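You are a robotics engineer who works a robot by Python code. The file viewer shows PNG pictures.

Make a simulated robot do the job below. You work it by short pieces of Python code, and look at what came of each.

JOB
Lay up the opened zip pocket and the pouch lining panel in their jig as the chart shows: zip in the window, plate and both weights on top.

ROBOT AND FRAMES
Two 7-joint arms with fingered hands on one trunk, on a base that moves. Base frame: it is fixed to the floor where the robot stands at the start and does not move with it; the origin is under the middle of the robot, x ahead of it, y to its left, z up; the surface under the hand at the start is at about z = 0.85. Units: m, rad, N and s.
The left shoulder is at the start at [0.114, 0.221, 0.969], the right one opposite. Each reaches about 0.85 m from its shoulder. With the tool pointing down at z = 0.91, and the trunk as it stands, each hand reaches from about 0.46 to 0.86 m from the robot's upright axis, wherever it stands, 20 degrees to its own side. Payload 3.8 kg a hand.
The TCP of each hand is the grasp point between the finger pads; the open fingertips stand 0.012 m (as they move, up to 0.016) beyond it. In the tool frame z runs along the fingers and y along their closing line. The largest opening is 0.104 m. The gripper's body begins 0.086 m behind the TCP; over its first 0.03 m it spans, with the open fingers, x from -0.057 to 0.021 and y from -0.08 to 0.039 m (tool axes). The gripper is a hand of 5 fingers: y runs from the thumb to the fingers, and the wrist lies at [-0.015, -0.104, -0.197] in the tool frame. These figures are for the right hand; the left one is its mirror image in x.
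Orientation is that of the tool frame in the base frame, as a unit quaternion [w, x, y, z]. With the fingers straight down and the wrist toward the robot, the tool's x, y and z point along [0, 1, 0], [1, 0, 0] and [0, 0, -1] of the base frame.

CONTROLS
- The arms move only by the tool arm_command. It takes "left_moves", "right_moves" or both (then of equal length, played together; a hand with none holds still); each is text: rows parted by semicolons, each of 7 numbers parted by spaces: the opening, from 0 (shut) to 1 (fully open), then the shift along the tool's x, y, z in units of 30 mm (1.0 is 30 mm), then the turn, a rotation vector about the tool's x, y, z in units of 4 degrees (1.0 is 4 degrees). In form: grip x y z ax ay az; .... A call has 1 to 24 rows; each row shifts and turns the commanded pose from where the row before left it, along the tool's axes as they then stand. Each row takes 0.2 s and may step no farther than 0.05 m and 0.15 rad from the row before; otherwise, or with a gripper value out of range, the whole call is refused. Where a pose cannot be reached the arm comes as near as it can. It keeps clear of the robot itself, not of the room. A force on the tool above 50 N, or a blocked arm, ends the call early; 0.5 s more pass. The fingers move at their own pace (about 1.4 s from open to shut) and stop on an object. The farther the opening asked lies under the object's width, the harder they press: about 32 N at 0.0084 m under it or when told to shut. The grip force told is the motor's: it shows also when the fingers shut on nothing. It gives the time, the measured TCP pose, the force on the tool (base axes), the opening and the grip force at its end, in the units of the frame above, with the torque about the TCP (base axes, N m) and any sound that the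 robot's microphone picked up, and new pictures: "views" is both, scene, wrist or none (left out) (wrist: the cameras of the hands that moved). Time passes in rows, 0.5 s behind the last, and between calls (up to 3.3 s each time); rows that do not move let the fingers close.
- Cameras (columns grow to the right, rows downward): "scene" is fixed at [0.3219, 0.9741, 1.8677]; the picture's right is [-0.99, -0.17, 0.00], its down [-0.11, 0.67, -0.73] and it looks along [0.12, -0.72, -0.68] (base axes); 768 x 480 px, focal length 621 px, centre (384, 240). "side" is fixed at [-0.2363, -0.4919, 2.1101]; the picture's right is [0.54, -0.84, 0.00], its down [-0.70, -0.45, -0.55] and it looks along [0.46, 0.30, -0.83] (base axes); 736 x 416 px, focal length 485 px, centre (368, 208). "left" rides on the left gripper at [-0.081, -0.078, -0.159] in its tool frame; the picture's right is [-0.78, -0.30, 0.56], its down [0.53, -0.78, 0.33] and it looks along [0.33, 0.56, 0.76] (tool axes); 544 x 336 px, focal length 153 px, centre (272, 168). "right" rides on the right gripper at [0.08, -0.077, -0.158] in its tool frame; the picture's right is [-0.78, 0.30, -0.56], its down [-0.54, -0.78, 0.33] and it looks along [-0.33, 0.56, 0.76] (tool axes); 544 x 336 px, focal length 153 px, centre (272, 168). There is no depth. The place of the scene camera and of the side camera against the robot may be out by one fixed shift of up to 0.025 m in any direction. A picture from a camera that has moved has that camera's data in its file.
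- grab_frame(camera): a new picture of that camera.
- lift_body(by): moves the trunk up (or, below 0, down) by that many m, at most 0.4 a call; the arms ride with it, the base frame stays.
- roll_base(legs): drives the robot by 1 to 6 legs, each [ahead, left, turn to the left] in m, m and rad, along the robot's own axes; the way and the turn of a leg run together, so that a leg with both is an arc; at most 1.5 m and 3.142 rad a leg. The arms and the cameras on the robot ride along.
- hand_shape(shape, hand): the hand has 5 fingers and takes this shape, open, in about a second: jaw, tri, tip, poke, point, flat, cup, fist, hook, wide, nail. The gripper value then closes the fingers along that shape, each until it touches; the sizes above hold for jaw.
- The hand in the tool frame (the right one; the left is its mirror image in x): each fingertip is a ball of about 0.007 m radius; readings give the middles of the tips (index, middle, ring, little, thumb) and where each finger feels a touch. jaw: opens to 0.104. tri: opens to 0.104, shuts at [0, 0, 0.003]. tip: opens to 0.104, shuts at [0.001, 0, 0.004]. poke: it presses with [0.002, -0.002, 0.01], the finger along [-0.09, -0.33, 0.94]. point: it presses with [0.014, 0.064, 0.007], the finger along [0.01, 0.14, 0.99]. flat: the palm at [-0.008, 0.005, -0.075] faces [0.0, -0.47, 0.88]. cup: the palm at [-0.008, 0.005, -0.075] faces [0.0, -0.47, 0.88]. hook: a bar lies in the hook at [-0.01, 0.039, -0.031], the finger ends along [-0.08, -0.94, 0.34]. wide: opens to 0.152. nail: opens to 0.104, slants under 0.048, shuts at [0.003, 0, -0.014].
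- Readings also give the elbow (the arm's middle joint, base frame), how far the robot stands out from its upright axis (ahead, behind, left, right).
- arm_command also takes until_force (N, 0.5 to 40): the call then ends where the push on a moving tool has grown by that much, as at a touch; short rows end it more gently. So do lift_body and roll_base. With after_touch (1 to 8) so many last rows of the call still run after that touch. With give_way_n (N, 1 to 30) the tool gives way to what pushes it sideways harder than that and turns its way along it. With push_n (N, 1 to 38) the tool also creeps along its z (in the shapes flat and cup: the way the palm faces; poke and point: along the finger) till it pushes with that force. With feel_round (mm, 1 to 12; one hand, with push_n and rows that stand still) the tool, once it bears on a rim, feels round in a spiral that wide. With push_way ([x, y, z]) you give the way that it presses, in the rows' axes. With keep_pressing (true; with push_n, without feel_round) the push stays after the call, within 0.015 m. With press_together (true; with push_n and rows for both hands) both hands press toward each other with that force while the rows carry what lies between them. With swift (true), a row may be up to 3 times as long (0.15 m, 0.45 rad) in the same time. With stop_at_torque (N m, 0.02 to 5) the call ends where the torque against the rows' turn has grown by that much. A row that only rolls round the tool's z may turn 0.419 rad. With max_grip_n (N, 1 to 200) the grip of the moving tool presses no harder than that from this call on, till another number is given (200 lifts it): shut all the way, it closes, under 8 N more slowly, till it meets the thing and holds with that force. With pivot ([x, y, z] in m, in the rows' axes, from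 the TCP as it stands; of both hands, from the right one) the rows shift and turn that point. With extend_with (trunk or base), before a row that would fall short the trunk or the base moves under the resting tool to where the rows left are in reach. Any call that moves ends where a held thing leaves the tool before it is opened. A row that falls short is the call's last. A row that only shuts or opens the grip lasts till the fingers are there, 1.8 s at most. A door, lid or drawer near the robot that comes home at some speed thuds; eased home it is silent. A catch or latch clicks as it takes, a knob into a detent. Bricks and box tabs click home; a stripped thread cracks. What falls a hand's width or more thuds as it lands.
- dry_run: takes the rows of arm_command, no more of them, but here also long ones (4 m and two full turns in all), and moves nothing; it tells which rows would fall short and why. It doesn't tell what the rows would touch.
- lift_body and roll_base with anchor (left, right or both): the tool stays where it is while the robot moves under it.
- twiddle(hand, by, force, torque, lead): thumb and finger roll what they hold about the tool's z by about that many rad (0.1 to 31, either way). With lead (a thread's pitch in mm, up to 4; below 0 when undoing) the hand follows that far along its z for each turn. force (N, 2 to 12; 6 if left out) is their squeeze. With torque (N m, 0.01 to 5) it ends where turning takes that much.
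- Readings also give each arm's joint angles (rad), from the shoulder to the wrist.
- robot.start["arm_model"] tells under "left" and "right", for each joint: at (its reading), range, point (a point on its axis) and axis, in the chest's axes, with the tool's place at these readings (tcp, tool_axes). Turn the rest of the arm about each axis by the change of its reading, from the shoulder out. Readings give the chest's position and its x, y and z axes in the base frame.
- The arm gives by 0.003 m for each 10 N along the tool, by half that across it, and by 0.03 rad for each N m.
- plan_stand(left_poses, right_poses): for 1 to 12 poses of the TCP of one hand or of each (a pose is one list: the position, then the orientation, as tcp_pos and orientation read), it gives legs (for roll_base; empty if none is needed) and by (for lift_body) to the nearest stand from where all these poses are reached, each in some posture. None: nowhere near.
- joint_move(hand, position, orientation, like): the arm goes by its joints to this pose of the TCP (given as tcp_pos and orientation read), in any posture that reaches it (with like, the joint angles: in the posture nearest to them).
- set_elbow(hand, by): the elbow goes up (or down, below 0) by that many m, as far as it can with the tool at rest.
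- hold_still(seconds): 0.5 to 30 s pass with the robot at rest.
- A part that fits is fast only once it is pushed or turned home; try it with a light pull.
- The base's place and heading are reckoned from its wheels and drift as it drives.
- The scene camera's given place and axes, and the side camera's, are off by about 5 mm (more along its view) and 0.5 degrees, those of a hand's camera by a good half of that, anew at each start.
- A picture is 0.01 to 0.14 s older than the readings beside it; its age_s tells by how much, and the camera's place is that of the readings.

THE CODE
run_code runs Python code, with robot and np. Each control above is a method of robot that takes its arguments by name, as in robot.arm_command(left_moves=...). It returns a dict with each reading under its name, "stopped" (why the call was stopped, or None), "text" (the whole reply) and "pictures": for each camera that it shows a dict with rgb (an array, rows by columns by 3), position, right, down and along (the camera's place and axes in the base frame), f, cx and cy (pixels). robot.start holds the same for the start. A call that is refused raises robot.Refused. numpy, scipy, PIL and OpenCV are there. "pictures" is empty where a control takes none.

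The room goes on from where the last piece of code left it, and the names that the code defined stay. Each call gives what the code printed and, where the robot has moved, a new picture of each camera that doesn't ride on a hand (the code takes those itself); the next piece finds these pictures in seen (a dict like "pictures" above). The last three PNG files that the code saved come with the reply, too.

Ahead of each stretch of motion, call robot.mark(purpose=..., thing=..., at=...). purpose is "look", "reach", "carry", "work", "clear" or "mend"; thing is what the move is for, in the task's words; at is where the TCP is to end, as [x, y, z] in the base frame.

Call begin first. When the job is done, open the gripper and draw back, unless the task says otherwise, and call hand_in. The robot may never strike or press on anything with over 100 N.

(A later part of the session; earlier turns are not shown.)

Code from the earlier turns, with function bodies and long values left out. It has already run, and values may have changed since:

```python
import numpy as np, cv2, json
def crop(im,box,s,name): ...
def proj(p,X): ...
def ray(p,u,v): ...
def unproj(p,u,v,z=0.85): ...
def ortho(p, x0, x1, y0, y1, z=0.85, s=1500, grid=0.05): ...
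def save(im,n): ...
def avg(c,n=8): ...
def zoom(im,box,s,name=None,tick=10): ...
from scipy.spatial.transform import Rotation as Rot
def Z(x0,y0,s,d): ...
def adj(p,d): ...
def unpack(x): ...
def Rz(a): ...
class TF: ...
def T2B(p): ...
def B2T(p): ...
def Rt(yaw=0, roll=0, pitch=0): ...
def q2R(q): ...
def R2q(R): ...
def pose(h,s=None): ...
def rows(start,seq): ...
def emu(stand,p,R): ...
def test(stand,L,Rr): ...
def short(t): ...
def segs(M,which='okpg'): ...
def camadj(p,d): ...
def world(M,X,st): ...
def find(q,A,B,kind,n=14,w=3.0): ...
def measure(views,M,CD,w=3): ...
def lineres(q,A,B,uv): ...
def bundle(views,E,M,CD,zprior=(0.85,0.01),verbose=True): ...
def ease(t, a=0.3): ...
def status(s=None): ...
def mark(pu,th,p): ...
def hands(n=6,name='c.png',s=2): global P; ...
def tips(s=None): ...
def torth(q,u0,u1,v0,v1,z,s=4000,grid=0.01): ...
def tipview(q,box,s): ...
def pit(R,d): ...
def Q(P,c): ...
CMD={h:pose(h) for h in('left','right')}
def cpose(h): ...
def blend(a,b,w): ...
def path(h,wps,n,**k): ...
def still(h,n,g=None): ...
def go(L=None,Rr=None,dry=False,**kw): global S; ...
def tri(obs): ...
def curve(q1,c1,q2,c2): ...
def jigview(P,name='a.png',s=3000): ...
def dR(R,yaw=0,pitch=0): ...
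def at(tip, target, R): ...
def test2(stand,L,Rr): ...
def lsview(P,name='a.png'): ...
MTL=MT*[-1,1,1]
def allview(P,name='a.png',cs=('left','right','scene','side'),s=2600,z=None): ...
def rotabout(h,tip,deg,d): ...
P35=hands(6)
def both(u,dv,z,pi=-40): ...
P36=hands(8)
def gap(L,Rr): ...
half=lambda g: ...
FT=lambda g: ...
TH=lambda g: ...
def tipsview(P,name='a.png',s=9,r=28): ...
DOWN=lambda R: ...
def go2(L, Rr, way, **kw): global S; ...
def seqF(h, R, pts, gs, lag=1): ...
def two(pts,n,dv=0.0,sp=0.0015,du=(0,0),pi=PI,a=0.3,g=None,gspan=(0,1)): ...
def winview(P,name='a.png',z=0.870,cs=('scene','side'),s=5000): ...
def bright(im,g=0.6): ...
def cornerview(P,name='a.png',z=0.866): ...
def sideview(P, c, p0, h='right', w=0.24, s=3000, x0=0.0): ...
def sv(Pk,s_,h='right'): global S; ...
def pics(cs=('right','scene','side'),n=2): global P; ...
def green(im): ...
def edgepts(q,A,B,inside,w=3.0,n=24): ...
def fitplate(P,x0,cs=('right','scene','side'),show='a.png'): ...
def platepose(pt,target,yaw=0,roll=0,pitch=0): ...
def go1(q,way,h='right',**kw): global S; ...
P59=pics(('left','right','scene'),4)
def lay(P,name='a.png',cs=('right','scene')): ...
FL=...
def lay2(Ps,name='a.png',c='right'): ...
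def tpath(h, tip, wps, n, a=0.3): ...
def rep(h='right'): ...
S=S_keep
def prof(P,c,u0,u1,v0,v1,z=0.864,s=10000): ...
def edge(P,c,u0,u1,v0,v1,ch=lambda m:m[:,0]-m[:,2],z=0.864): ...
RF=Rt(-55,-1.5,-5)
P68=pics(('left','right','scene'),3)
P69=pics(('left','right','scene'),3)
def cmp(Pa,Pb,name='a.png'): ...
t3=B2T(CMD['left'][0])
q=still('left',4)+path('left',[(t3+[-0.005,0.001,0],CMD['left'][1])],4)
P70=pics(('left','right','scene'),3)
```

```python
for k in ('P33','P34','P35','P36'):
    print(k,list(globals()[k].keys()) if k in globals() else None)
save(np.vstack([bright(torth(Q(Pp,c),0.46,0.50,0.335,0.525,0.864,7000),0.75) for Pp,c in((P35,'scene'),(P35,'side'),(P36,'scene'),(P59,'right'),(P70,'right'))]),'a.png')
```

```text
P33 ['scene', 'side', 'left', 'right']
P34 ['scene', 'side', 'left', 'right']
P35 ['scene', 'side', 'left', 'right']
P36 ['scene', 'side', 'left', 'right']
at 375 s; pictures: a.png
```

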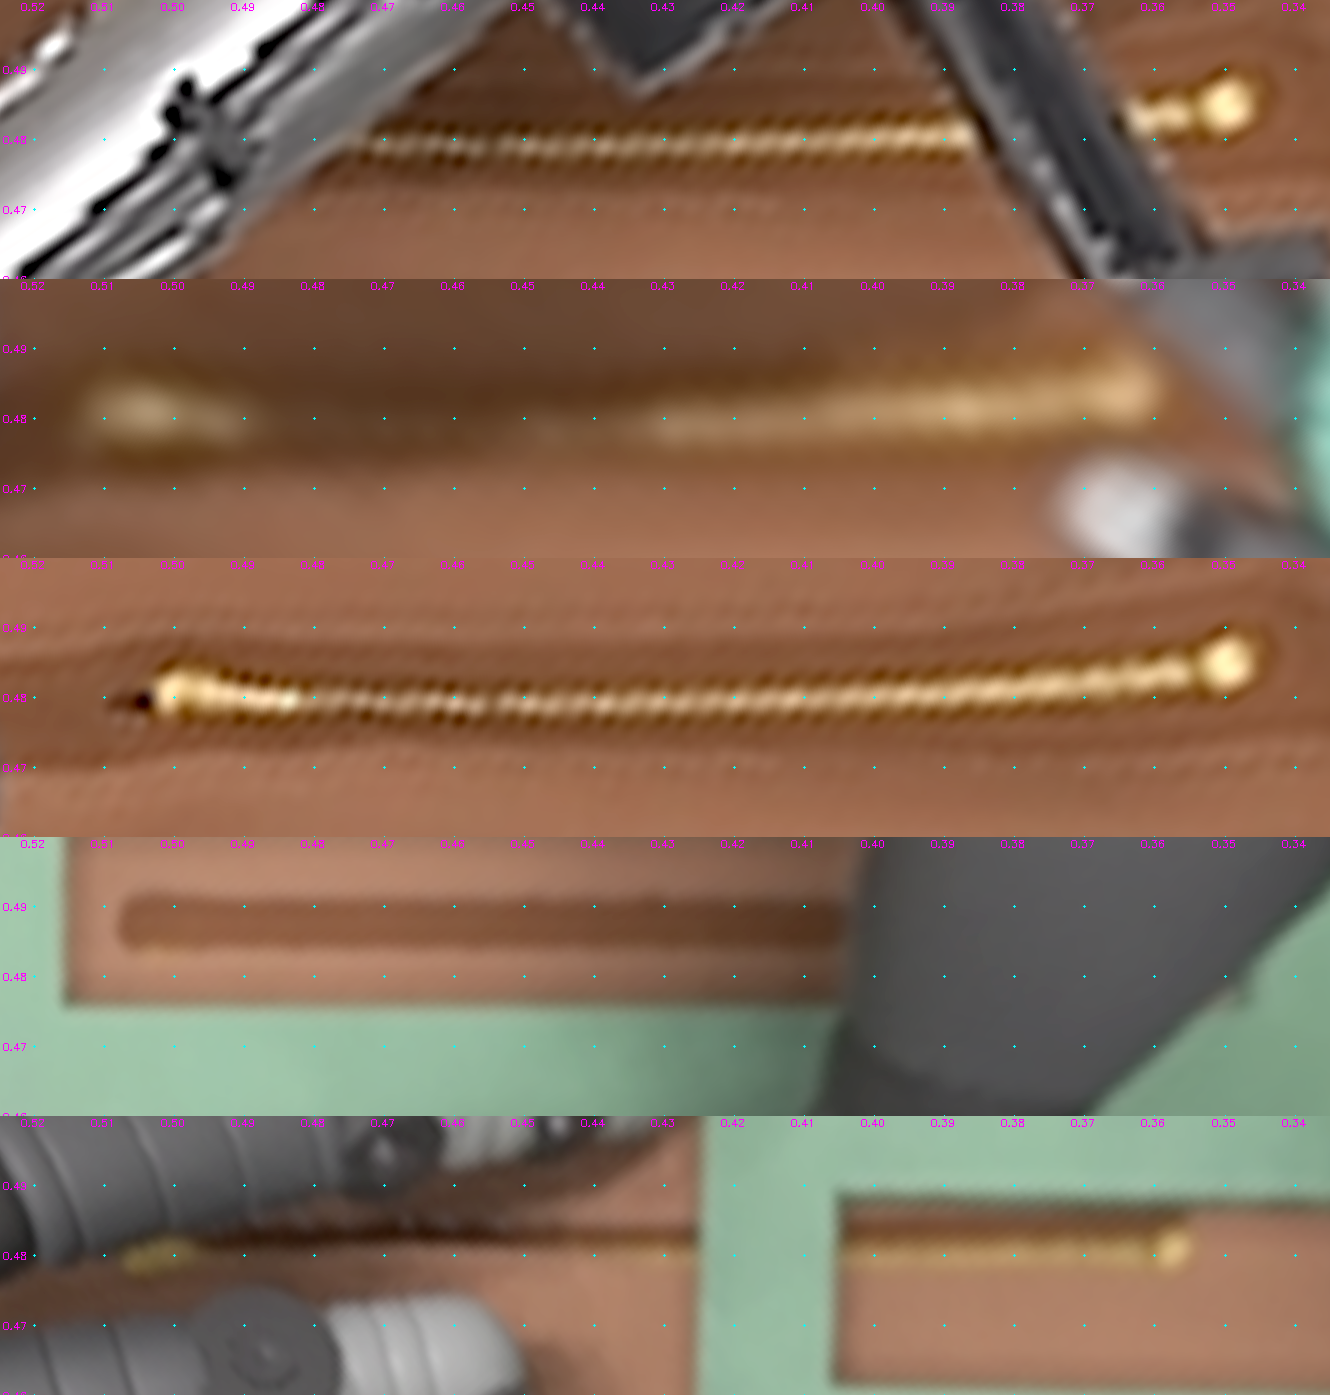

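```python
f0=B2T(CMD['left'][0]+CMD['left'][1]@MTL); print(f0)
RF=Rt(-55,-0.5,-3)
tip=np.array([0.432,0.443,0.8735])
q=tpath('left',MTL,[(f0+[0.0005,0.0005,0.012],CMD['left'][1]),([0.505,0.441,0.893],RF),([0.455,0.443,0.893],RF),(tip+[0.001,0,0.009],RF),(tip,RF)],10)
for g,p,R in q[::3]: print([B2T(p+R@f).round(3).tolist() for f in FL])
print('gap',gap(q,still('right',10))); go(q,None,dry=True)
```

```text
[0.5244 0.4393 0.8675]
[[0.501, 0.435, 0.877], [0.525, 0.439, 0.87], [0.539, 0.459, 0.873], [0.542, 0.491, 0.883], [0.455, 0.452, 0.895]]
[[0.478, 0.437, 0.899], [0.501, 0.44, 0.892], [0.515, 0.46, 0.896], [0.519, 0.493, 0.907], [0.432, 0.453, 0.918]]
[[0.424, 0.438, 0.897], [0.447, 0.442, 0.891], [0.461, 0.462, 0.895], [0.465, 0.494, 0.905], [0.378, 0.455, 0.917]]
[[0.408, 0.438, 0.879], [0.432, 0.442, 0.873], [0.446, 0.462, 0.877], [0.45, 0.494, 0.887], [0.362, 0.455, 0.898]]
gap 0.17120474520131573
left max step 0.0186
every row is in reach
at 375 s; pictures: scene, side
```

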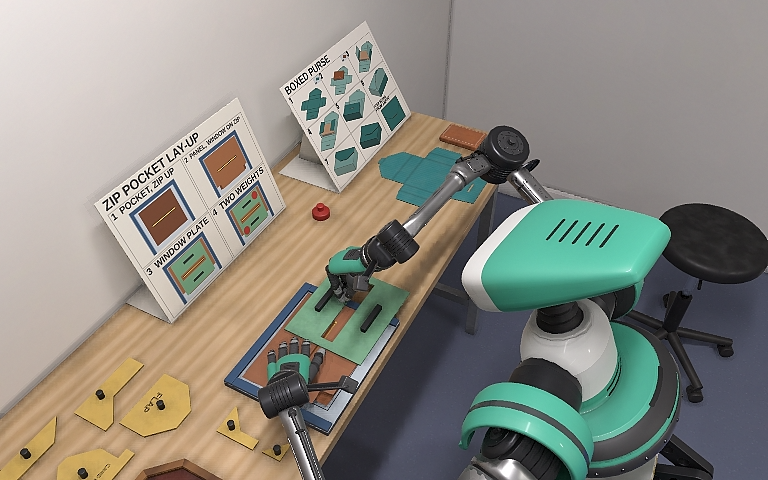

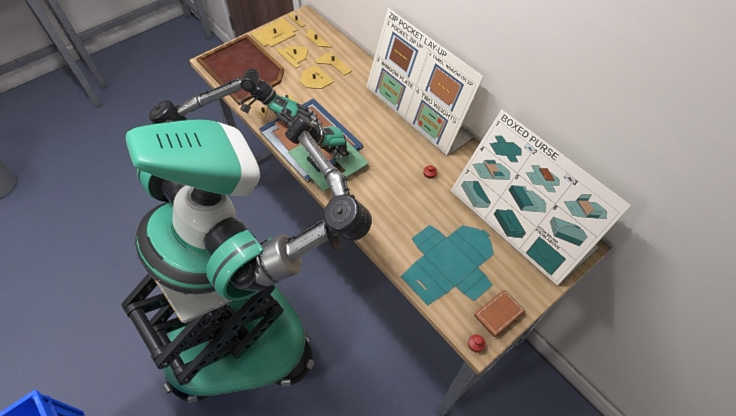

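```python
q=tpath('left',MTL,[(f0+[0.002,0,0.004],CMD['left'][1]),(f0+[0.0,0.0005,0.016],CMD['left'][1]),([0.502,0.441,0.894],RF),([0.455,0.443,0.893],RF),(tip+[0.001,0,0.009],RF),(tip,RF)],11)
mark('mend','pouch lining panel',B2T(q[-1][1]))
go(q,None); rep('left'); print(S['left_fingertips'])
P71=pics(('left','right','scene'),3)
def win(Ps,cs=('right','scene','left'),name='a.png'):
    save(np.vstack([bright(torth(Q(Pp,c),0.468,0.497,0.335,0.525,0.8645,7000),0.75) for c in cs for Pp in Ps]),name)
win([P70,P71])
save(np.vstack([bright(torth(Q(P71,c),0.38,0.595,0.30,0.575,0.865,3200),0.8) for c in ('right','scene')]),'b.png')
```

```text
t 377.7 stopped: None
left tcp [0.3619 0.5204 0.8474] ypr [-54.9  -0.6  -3. ] F [0.127  0.2527 0.1   ] T [ 0.    0.   -0.01] w 0.0961 gf 0.1
   index [0.4076 0.4369 0.8765] thumb [0.3617 0.4534 0.8974] tool [-0.0109  0.096  -0.0239] [-0.0392  0.0573 -0.0466] q [0.956, 1.836, -0.436, 2.375, 2.101, -0.867, -0.389]
right tcp [0.4836 0.3132 0.8986] ypr [-0.5 -0.2 -2.3] F [-0.4105  0.2854  0.3   ] T [-0.0443  0.0064  0.01  ] w 0.0 gf 19.8
   index [0.4879 0.3189 0.8943] thumb [0.4812 0.3129 0.8974] tool [0.0058 0.0041 0.0044] [-0.0003 -0.0024  0.0011] q [2.433, 0.443, -1.716, 1.908, -1.812, 1.428, -1.639]
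  > left joints allow a turn about the tool's z of: [3.142, -0.349]
 tips [[0.4076, 0.4369, 0.8765], [0.4307, 0.4405, 0.8716], [0.4441, 0.4607, 0.8766], [0.4485, 0.4919, 0.8871], [0.3617, 0.4534, 0.8974]]
[[-0.0109, 0.096, -0.0239], [0.0101, 0.1061, -0.0187], [0.0326, 0.0976, -0.0244], [0.0541, 0.0752, -0.0363], [-0.0392, 0.0573, -0.0466]]
at 378 s; pictures: scene, side, a.png, b.png
```

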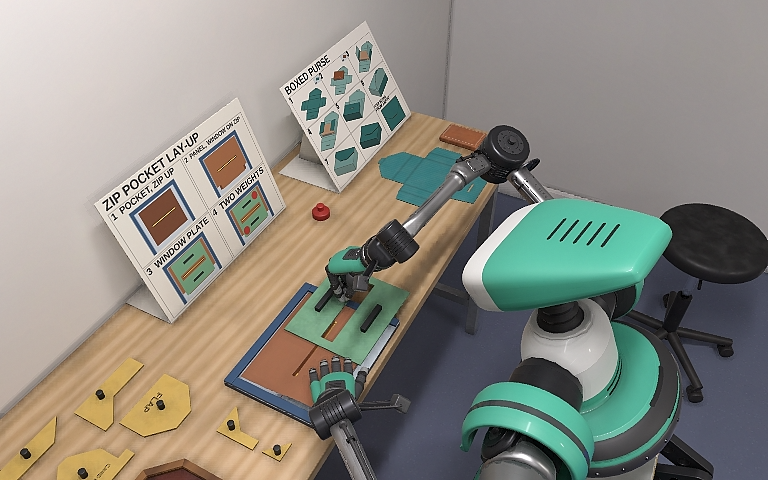

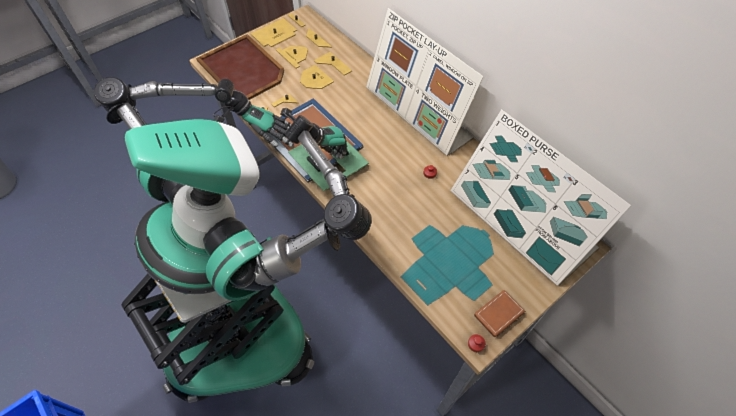

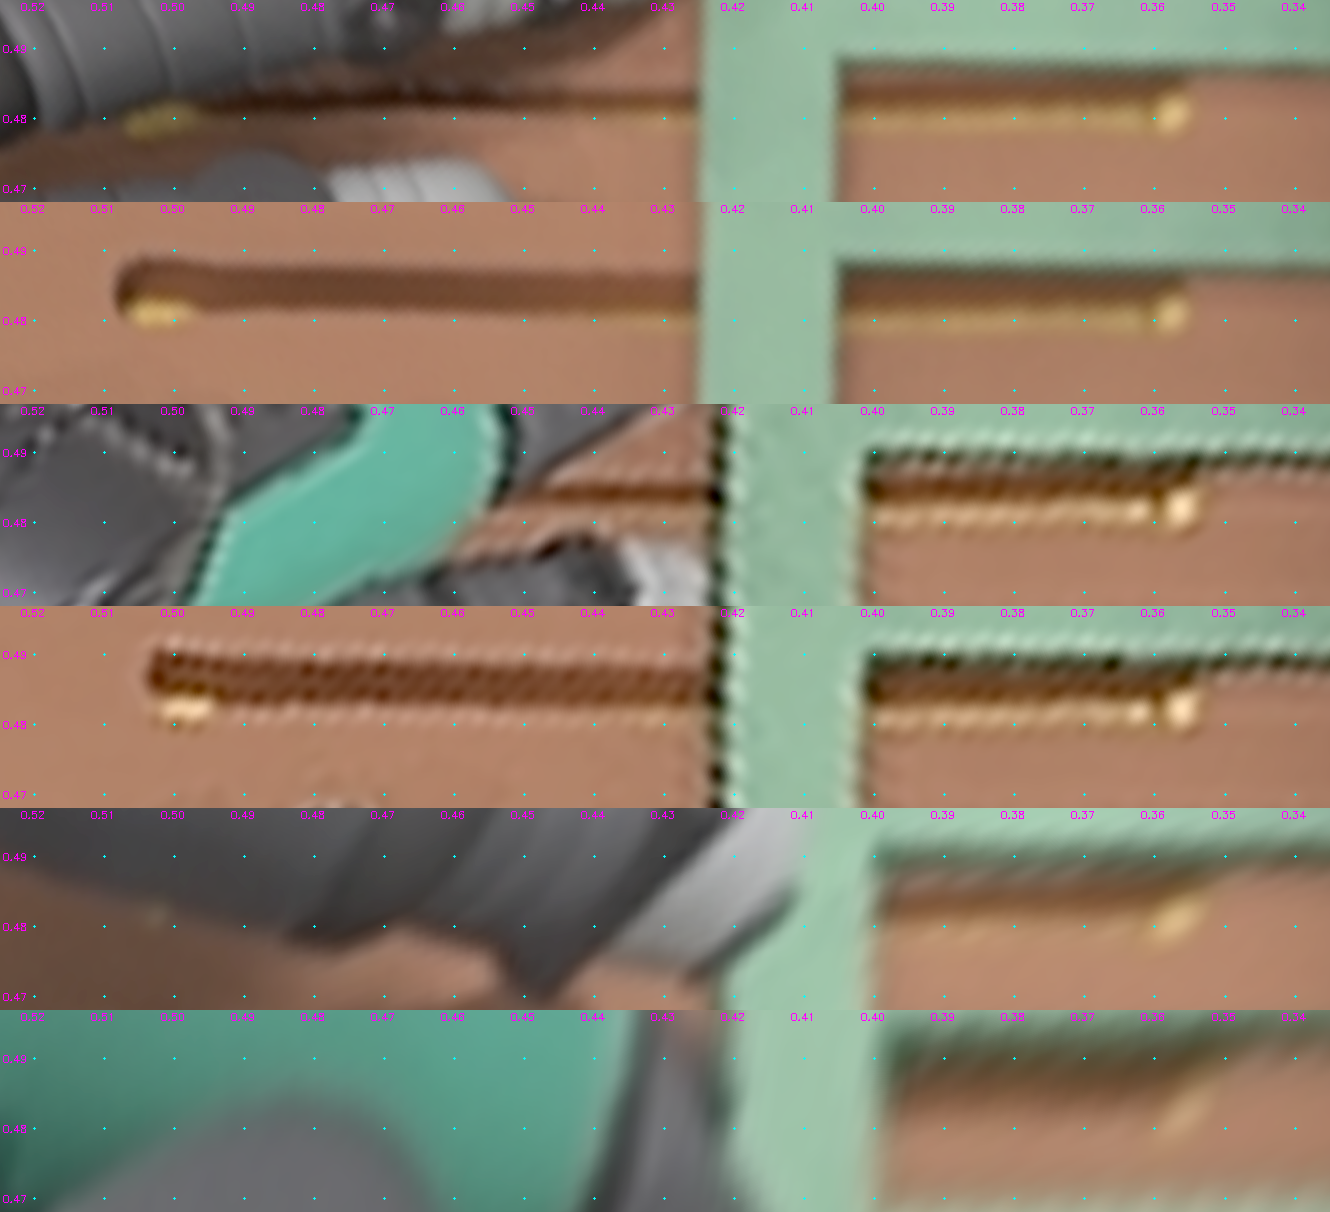

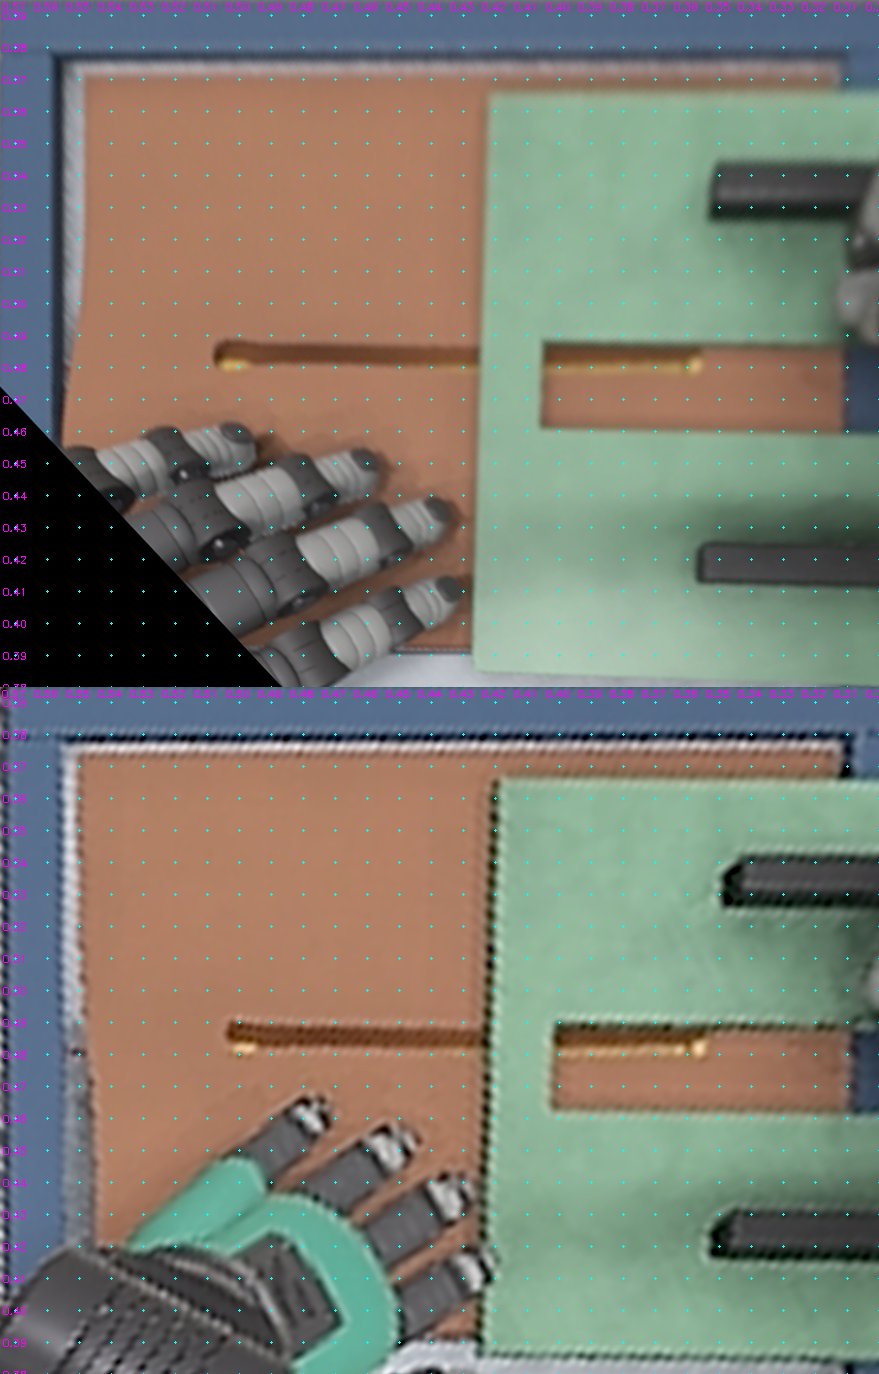

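```python
t3=B2T(CMD['left'][0])
q=still('left',4)+path('left',[(t3+[-0.005,0.0005,0],CMD['left'][1])],5)
mark('mend','pouch lining panel',t3+[-0.005,0.0005,0])
go1(q,DOWN(RF),h='left',push_n=3.2); rep('left')
P72=pics(('left','right','scene'),3)
win([P71,P72],cs=('right','scene'))
save(np.vstack([bright(torth(Q(P72,c),0.38,0.595,0.30,0.575,0.865,3200),0.8) for c in ('right','scene')]),'b.png')
```

```text
t 380.0 stopped: None
left tcp [0.3576 0.5216 0.8409] ypr [-54.7  -0.6  -3.5] F [ 0.9487 -0.0019  2.9   ] T [-0.1806 -0.1862  0.09  ] w 0.0961 gf 0.1
   index [0.4035 0.4385 0.8707] thumb [0.3575 0.4549 0.8913] tool [-0.0109  0.096  -0.0239] [-0.0392  0.0573 -0.0466] q [0.983, 1.871, -0.483, 2.396, 2.122, -0.829, -0.415]
right tcp [0.4834 0.313  0.8986] ypr [-0.5 -0.2 -2.3] F [-0.5677  0.7601  0.1   ] T [ 0.0158 -0.0158 -0.02  ] w 0.0 gf 19.9
   index [0.4877 0.3188 0.8943] thumb [0.4811 0.3127 0.8974] tool [0.0058 0.0041 0.0044] [-0.0003 -0.0024  0.0011] q [2.433, 0.443, -1.716, 1.908, -1.812, 1.428, -1.639]
  > left joints allow a turn about the tool's z of: [3.142, -0.175]
 tips [[0.4035, 0.4385, 0.8707], [0.4281, 0.4426, 0.8689], [0.4399, 0.4624, 0.8708], [0.4442, 0.4938, 0.8811], [0.3575, 0.4549, 0.8913]]
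at 380 s; pictures: scene, side, a.png, b.png
```

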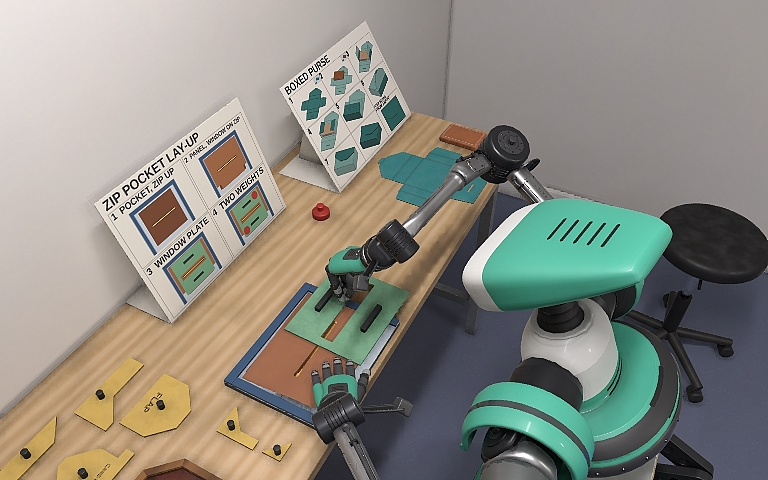

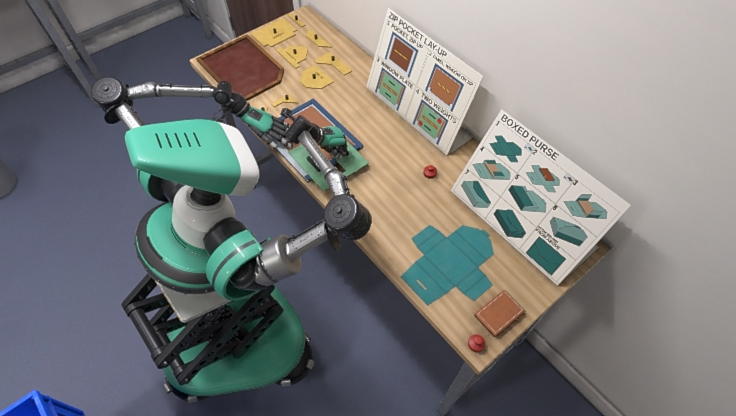

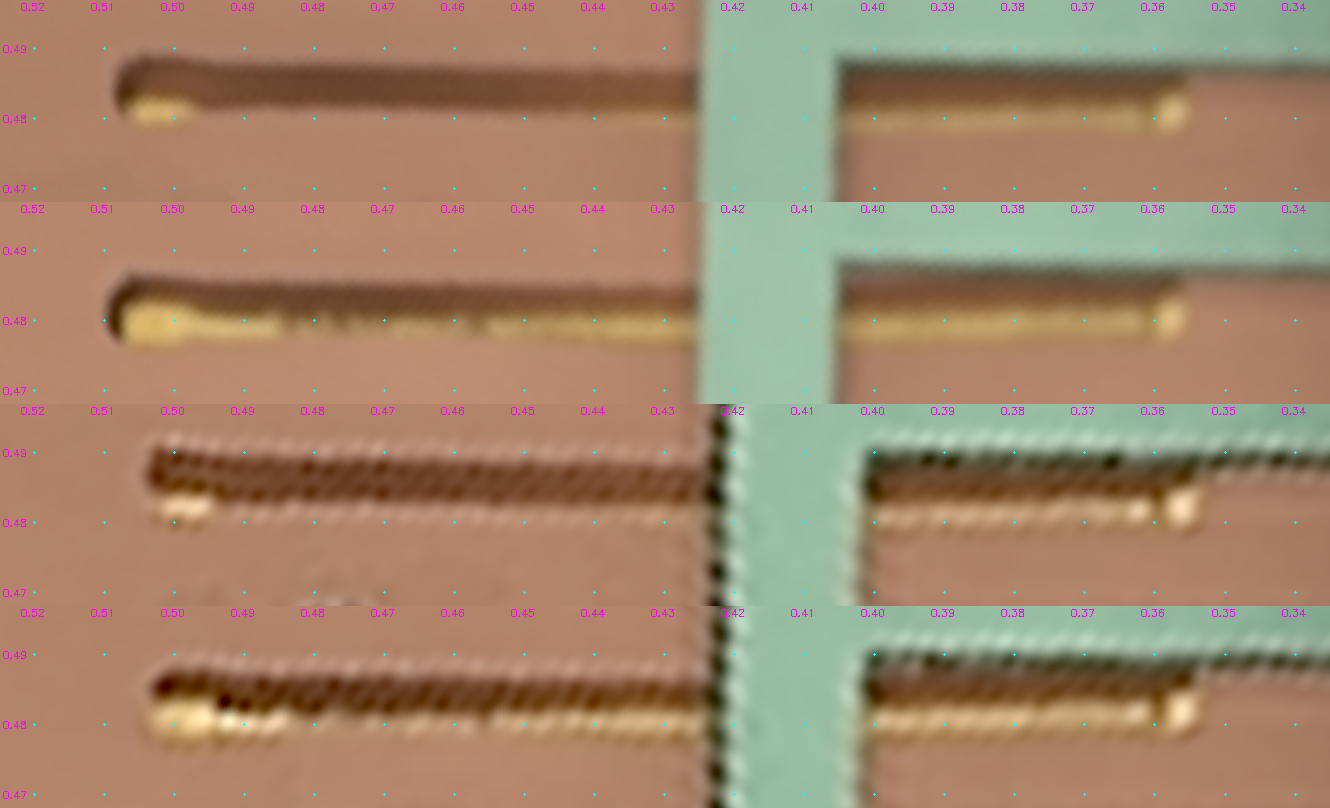

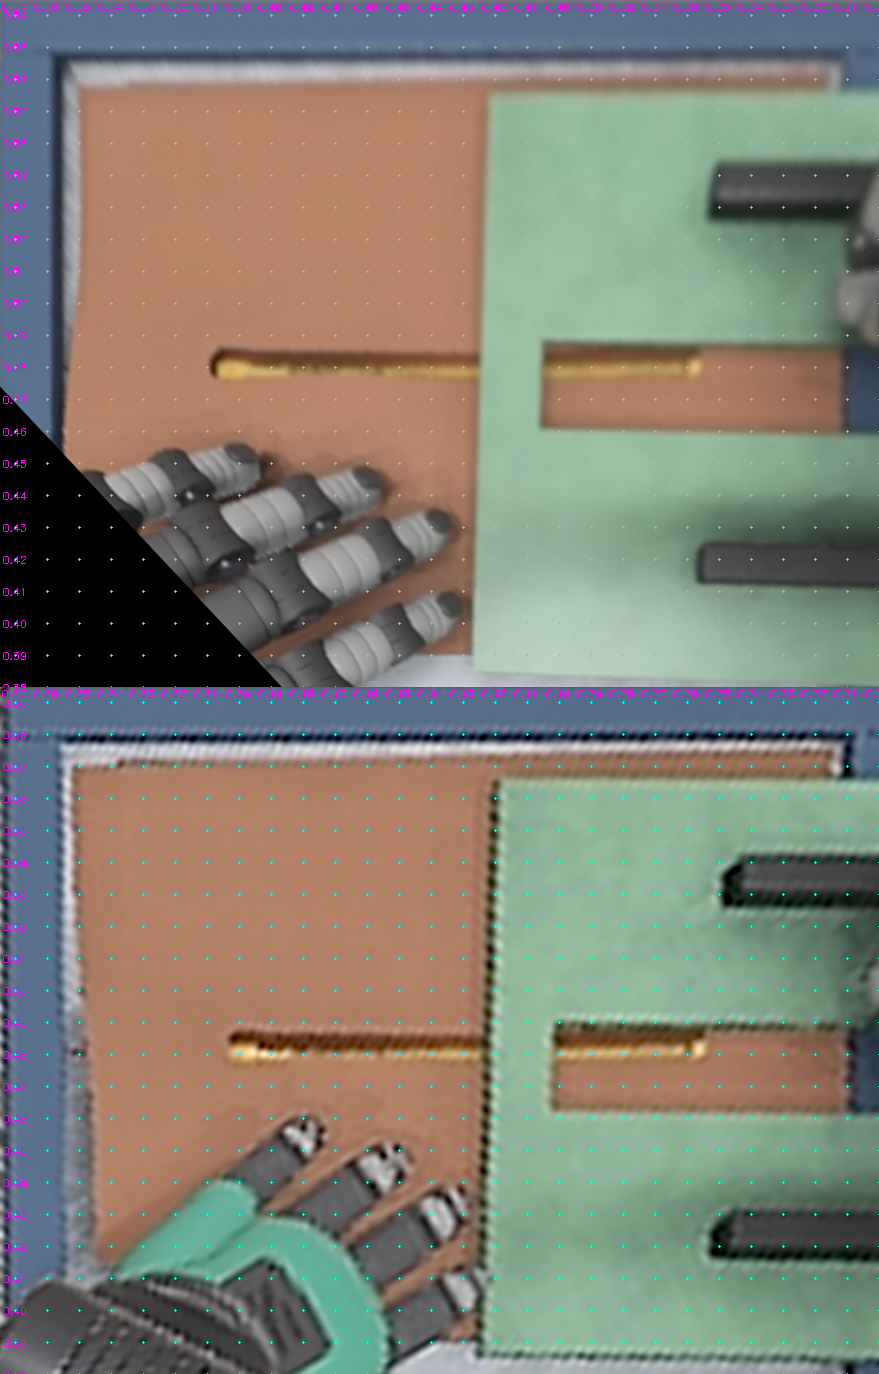

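```python
f0=B2T(CMD['left'][0]+CMD['left'][1]@MTL); print(f0)
R2=Rz(np.radians(-1.2))@CMD['left'][1]
q=still('left',2)+tpath('left',MTL,[(f0+[-0.0024,0.0003,0],R2)],4)
mark('mend','pouch lining panel',B2T(q[-1][1]))
go1(q,DOWN(RF),h='left',push_n=4.2); rep('left')
P73=pics(('left','right','scene'),3)
win([P72,P73],cs=('right','scene'))
save(np.vstack([bright(torth(Q(P73,c),0.38,0.595,0.30,0.575,0.865,3200),0.8) for c in ('right','scene')]),'b.png')
```

```text
[0.4267 0.443  0.8655]
t 381.5 stopped: None
left tcp [0.3571 0.5224 0.8424] ypr [-55.8  -0.5  -3.7] F [2.4047 0.6909 4.3   ] T [-0.3705 -0.2807  0.18  ] w 0.0961 gf 0.0
   index [0.4012 0.4385 0.8726] thumb [0.3554 0.4559 0.893 ] tool [-0.0109  0.096  -0.0239] [-0.0392  0.0573 -0.0466] q [0.99, 1.866, -0.496, 2.386, 2.14, -0.838, -0.45]
right tcp [0.4838 0.3135 0.8998] ypr [-0.5 -0.  -2.2] F [-0.2534 -0.1892  0.9   ] T [ 0.0442 -0.038  -0.01  ] w 0.0 gf 20.1
   index [0.4881 0.3192 0.8956] thumb [0.4814 0.3132 0.8986] tool [0.0058 0.0041 0.0044] [-0.0003 -0.0024  0.0011] q [2.433, 0.443, -1.716, 1.908, -1.812, 1.428, -1.639]
  > left joints allow a turn about the tool's z of: [3.142, -0.349]
 tips [[0.4012, 0.4385, 0.8726], [0.4259, 0.4412, 0.8689], [0.4381, 0.4616, 0.8728], [0.443, 0.4929, 0.883], [0.3554, 0.4559, 0.893]]
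at 381 s; pictures: scene, side, a.png, b.png
```

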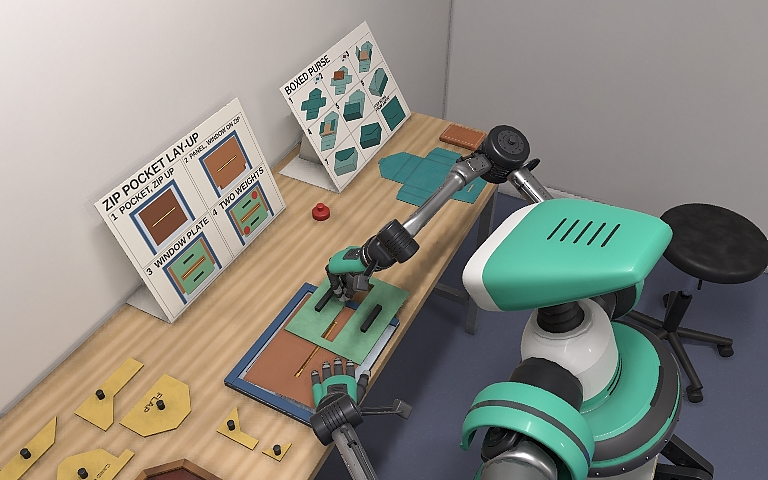

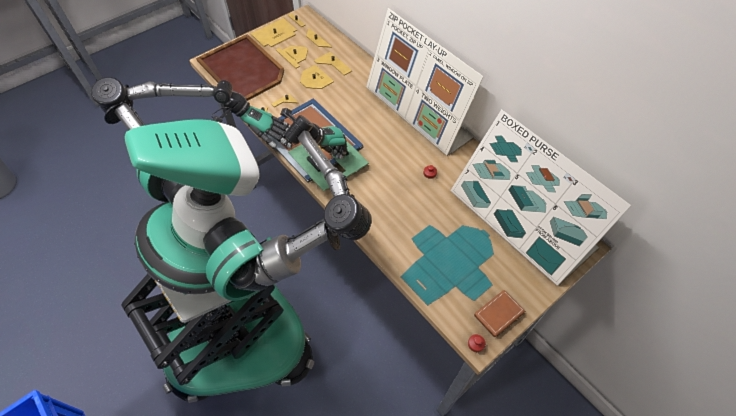

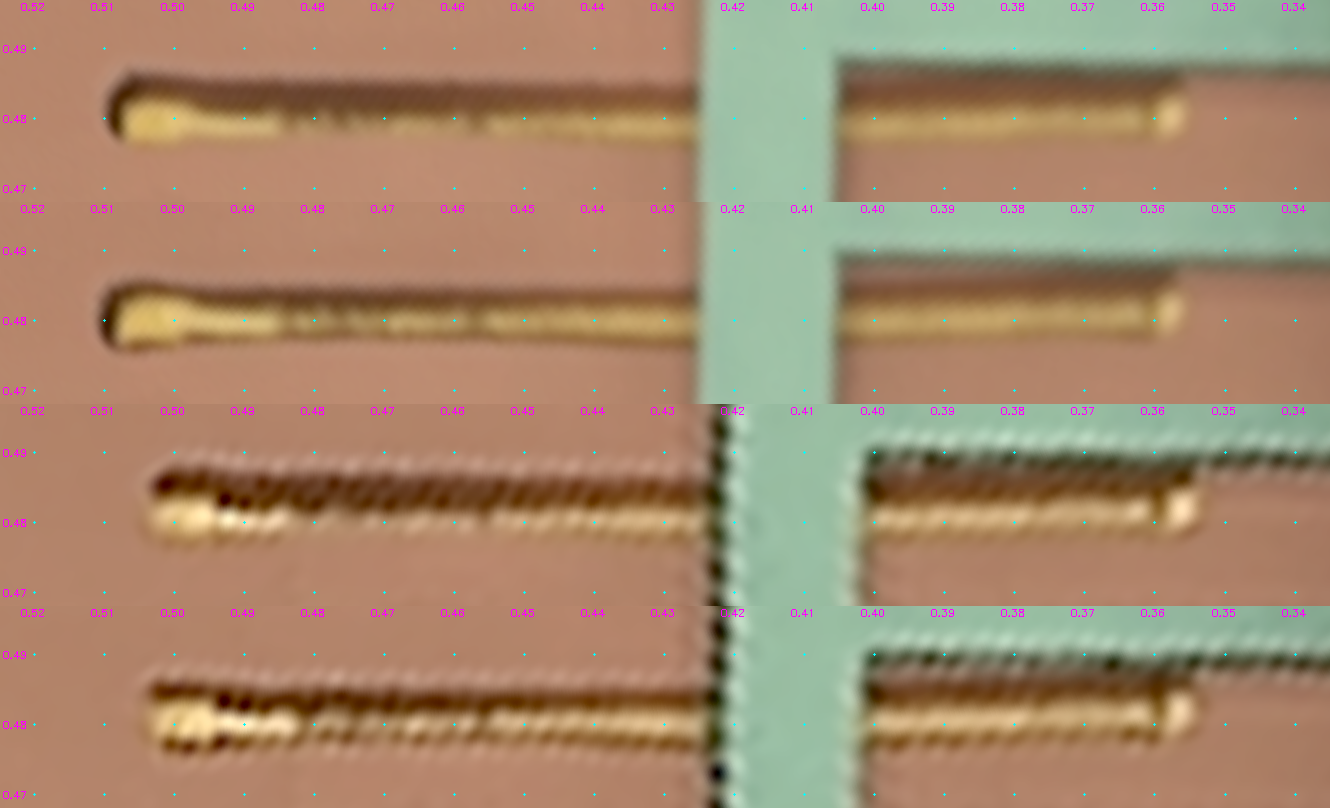

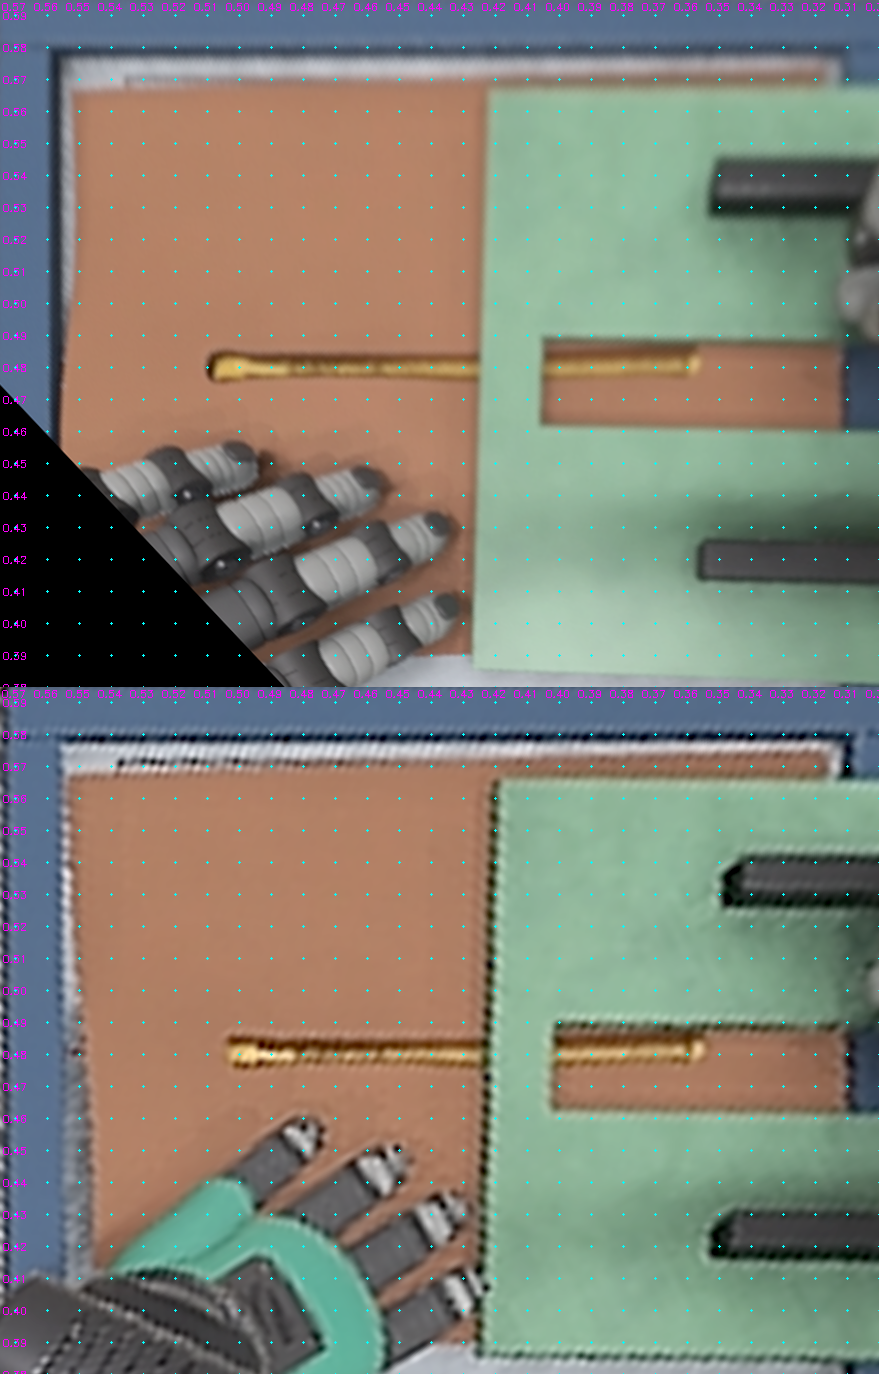

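```python
x73=fitplate(P73,[0.472,0.323,0.870,-1.8,-2,0],cs=('right','scene'))
def grips(C,yaw,roll,assign,dv=0.014,hz=0.0125,hr=5):
    Rp=Rot.from_euler('ZXY',[yaw,roll,0],degrees=True)
    o={}
    for h,sg in(('left',1),('right',-1)):
        su=assign if h=='right' else -assign
        p=np.array(C)+Rp.apply([su*0.0555,sg*dv,hz])
        o[h]=(p,Rt(yaw,roll-sg*hr,0))
    return o
def body(h,p,R):
    m=np.array([-1,1,1]) if h=='left' else np.ones(3); P_=T2B(p)
    f=lambda x:P_+R@(np.array(x)*m)
    return {'cam':(f([0.08,-0.077,-0.158]),f([0.08,-0.077,-0.158]),0.024),'stalk':(f([0.08,-0.077,-0.158]),f([-0.015,-0.104,-0.197]),0.01),
      'wrist':(f([-0.015,-0.09,-0.175]),f([-0.015,-0.115,-0.215]),0.045),'palmA':(f([0.003,0.02,-0.08]),f([-0.003,-0.075,-0.15]),0.022),'palmB':(f([-0.037,0.02,-0.08]),f([-0.03,-0.075,-0.15]),0.022),
      'thumb':(f([0,-0.035,-0.08]),f([0,-0.025,0]),0.014),'fing':(f([0.005,0.04,-0.06]),f([0.005,0.025,0]),0.01),'fing2':(f([-0.04,0.04,-0.06]),f([-0.012,0.025,0]),0.01)}
def segd(a,b):
    t=np.linspace(0,1,12)[:,None]; A=a[0]+t*(a[1]-a[0]); B=b[0]+t*(b[1]-b[0])
    return np.linalg.norm(A[:,None]-B[None],axis=-1).min()-a[2]-b[2]
def clear(l,r):
    A=body('left',*l); B=body('right',*r)
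    return sorted((round(float(segd(A[i],B[j])),3),i,j) for i in A for j in B)[:3]
print('roll sign check: right wrist v for roll +5',B2T(T2B([0.5,0.3,0.9])+Rt(0,5,0)@np.array([-0.015,-0.104,-0.197])))
for assign in(1,-1):
    g0=grips([0.4721,0.3227,0.8705],-1.8,-2.1,assign); g1_=grips([0.481,0.4325,0.8675],0.5,0,assign)
    print('right far' if assign>0 else 'right near',clear(g0['left'],g0['right']))
    kw={}
    for h in('left','right'):
        up=np.array([0,0,0.03])
        W=[(g0[h][0]+up+([0,0.08,0.03] if h=='left' else [0,0,0]),g0[h][1]),(g0[h][0]+up,g0[h][1]),g0[h],(g0[h][0]+up,g0[h][1]),(g1_[h][0]+up,g1_[h][1]),g1_[h]]
        kw[h+'_moves']=rows(CMD[h],[(0.35,T2B(p),R) for p,R in W])
    try: print(robot.dry_run(**kw)['text'][:900])
    except robot.Refused as e: print('REF',e)
```

```text
plate top centre [0.4723 0.3226 0.8705] yaw,roll,pitch [-1.4  -1.94  0.14] [('right', 0, 12, 0.37), ('right', 1, 13, -0.56), ('right', 2, 22, -0.13), ('right', 3, 16, -0.06), ('scene', 0, 21, -0.26), ('scene', 1, 17, 0.15), ('scene', 2, 24, 0.28), ('scene', 3, 13, 0.5)]
roll sign check: right wrist v for roll +5 [0.396  0.2679 1.0949]
right far [(0.019, 'cam', 'wrist'), (0.027, 'fing', 'thumb'), (0.032, 'palmA', 'thumb')]
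every row is in reach
left fingertips at the last pose, as now bent (base frame): [[0.632, 0.251, 0.904], [0.649, 0.268, 0.898], [0.647, 0.292, 0.9], [0.632, 0.32, 0.91], [0.586, 0.237, 0.929]]
right fingertips at the last pose, as now bent (base frame): [[0.647, 0.234, 0.876], [0.64, 0.219, 0.876], [0.637, 0.202, 0.876], [0.634, 0.185, 0.888], [0.64, 0.23, 0.879]]
right near [(0.019, 'wrist', 'cam'), (0.027, 'thumb', 'fing'), (0.032, 'thumb', 'palmA')]
every row is in reach
left fingertips at the last pose, as now bent (base frame): [[0.737, 0.217, 0.904], [0.755, 0.234, 0.898], [0.753, 0.258, 0.9], [0.738, 0.286, 0.91], [0.692, 0.203, 0.929]]
right fingertips at the last pose, as now bent (base frame): [[0.542, 0.268, 0.876], [0.535, 0.253, 0.876], [0.531, 0.236, 0.877], [0.528, 0.219, 0.888], [0.534, 0.264, 0.879]]
at 381 s; pictures: scene, side
```

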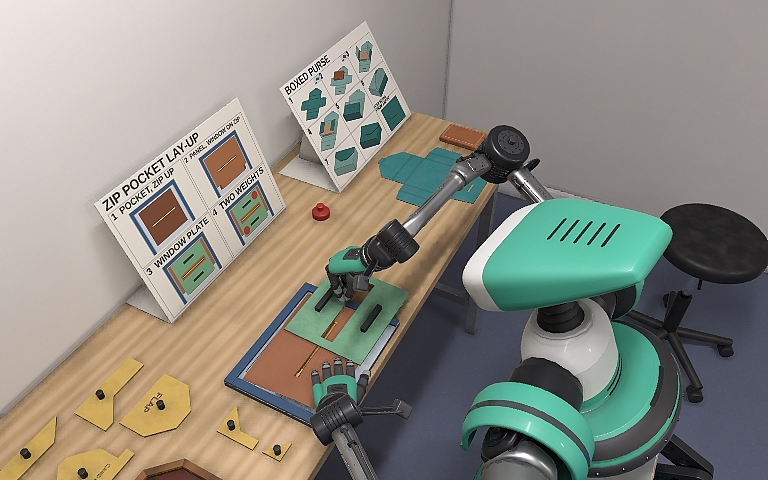

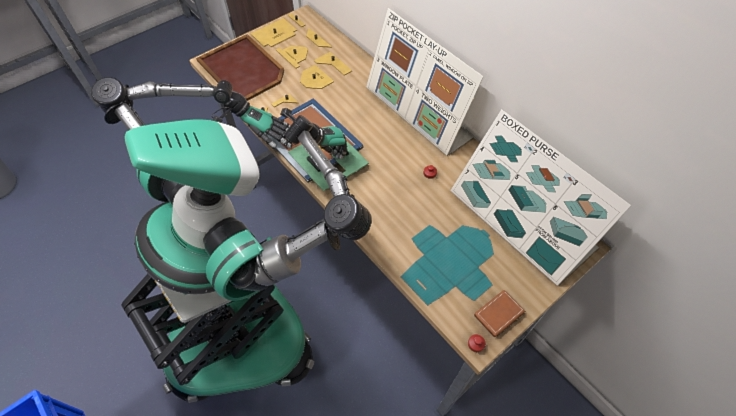

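```python
f0=B2T(CMD['left'][0]+CMD['left'][1]@MTL); print(f0)
l1=tpath('left',MTL,[(f0+[0.0014,0.0004,0.003],CMD['left'][1]),(f0+[0.0018,0.0004,0.014],CMD['left'][1])],3)
l2=path('left',[([0.375,0.49,0.89],Rt(-38,-1,-3)),([0.405,0.435,0.922],Rt(-10,-4,-3))],10,start=l1[-1][1:],a=0.25)
L=l1+l2
Rr=still('right',3)+path('right',[([0.492,0.312,0.915],Rt(-1,0,-1)),([0.5276,0.309,0.922],Rt(-1.6,1,0))],10)
print(min(clear((B2T(a[1]),a[2]),(B2T(b[1]),b[2]))[0] for a,b in zip(L,Rr)),gap(L,Rr))
for g,p,R in L[::3]: print([B2T(p+R@f).round(3).tolist() for f in FL])
go(L,Rr,dry=True)
```

```text
[0.4243 0.4433 0.8665]
(0.05, 'palmA', 'cam') 0.14503493225262012
[[0.402, 0.439, 0.876], [0.426, 0.443, 0.869], [0.44, 0.462, 0.873], [0.444, 0.495, 0.884], [0.356, 0.457, 0.895]]
[[0.405, 0.438, 0.889], [0.429, 0.442, 0.882], [0.443, 0.462, 0.886], [0.446, 0.494, 0.897], [0.359, 0.454, 0.908]]
[[0.439, 0.425, 0.918], [0.461, 0.435, 0.911], [0.469, 0.457, 0.915], [0.464, 0.49, 0.926], [0.39, 0.428, 0.937]]
[[0.477, 0.414, 0.943], [0.494, 0.43, 0.936], [0.495, 0.455, 0.939], [0.48, 0.484, 0.949], [0.43, 0.403, 0.963]]
[[0.497, 0.41, 0.954], [0.511, 0.429, 0.946], [0.507, 0.453, 0.949], [0.486, 0.479, 0.958], [0.453, 0.39, 0.974]]
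left max step 0.0164
right max step 0.0084
every row is in reach
at 381 s; pictures: scene, side
```

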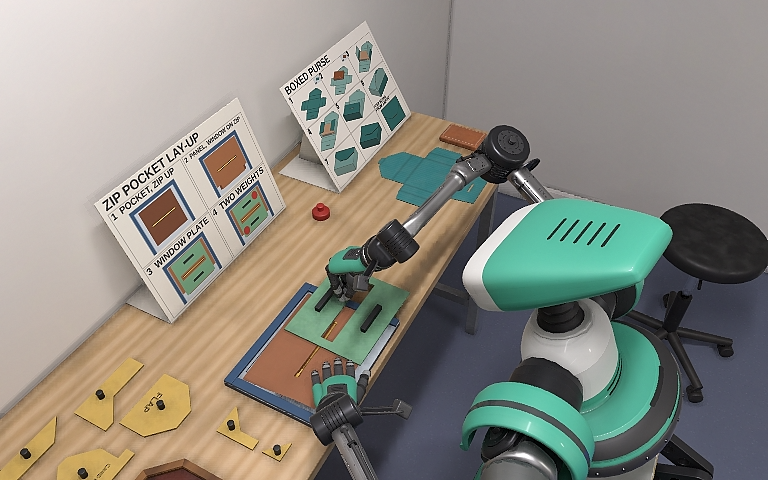

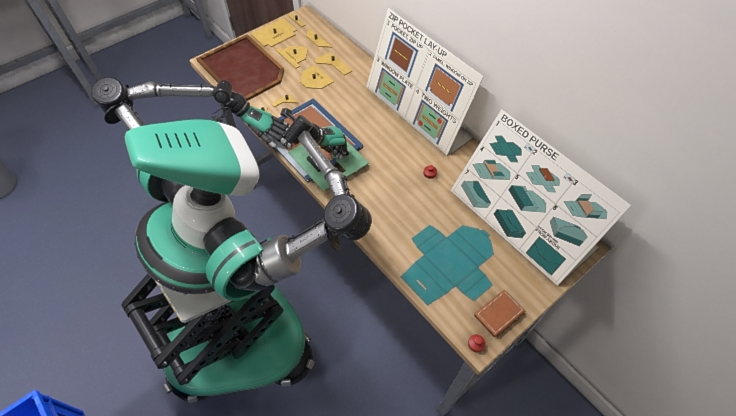

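```python
mark('clear','pouch lining panel',B2T(l1[-1][1]))
go(l1,None); rep('left')
P74=pics(('left','right','scene','side'),3)
win([P73,P74],cs=('right','scene'))
save(np.vstack([bright(torth(Q(P74,c),0.38,0.595,0.30,0.575,0.865,3200),0.8) for c in ('right','left')]),'b.png')
```

```text
t 382.5 stopped: None
left tcp [0.3587 0.5235 0.8544] ypr [-56.3  -0.4  -3. ] F [-0.7588  0.0648  0.3   ] T [ 0.0158 -0.0158 -0.03  ] w 0.0961 gf 0.2
   index [0.4024 0.4388 0.8833] thumb [0.3568 0.4563 0.9042] tool [-0.0109  0.096  -0.0239] [-0.0392  0.0573 -0.0466] q [0.99, 1.847, -0.443, 2.37, 2.142, -0.895, -0.428]
right tcp [0.4839 0.3137 0.8998] ypr [-0.5 -0.2 -2.3] F [-1.0141 -1.0732  0.7   ] T [0.0032 0.0221 0.01  ] w 0.0 gf 20.4
   index [0.4882 0.3195 0.8955] thumb [0.4816 0.3134 0.8986] tool [0.0058 0.0041 0.0044] [-0.0003 -0.0024  0.0011] q [2.433, 0.443, -1.714, 1.908, -1.812, 1.428, -1.639]
  > left joints allow a turn about the tool's z of: [3.142, -0.349]
 tips [[0.4024, 0.4388, 0.8833], [0.4246, 0.4428, 0.8782], [0.4394, 0.4617, 0.8836], [0.4446, 0.4928, 0.8941], [0.3568, 0.4563, 0.9042]]
at 382 s; pictures: scene, side, a.png, b.png
```

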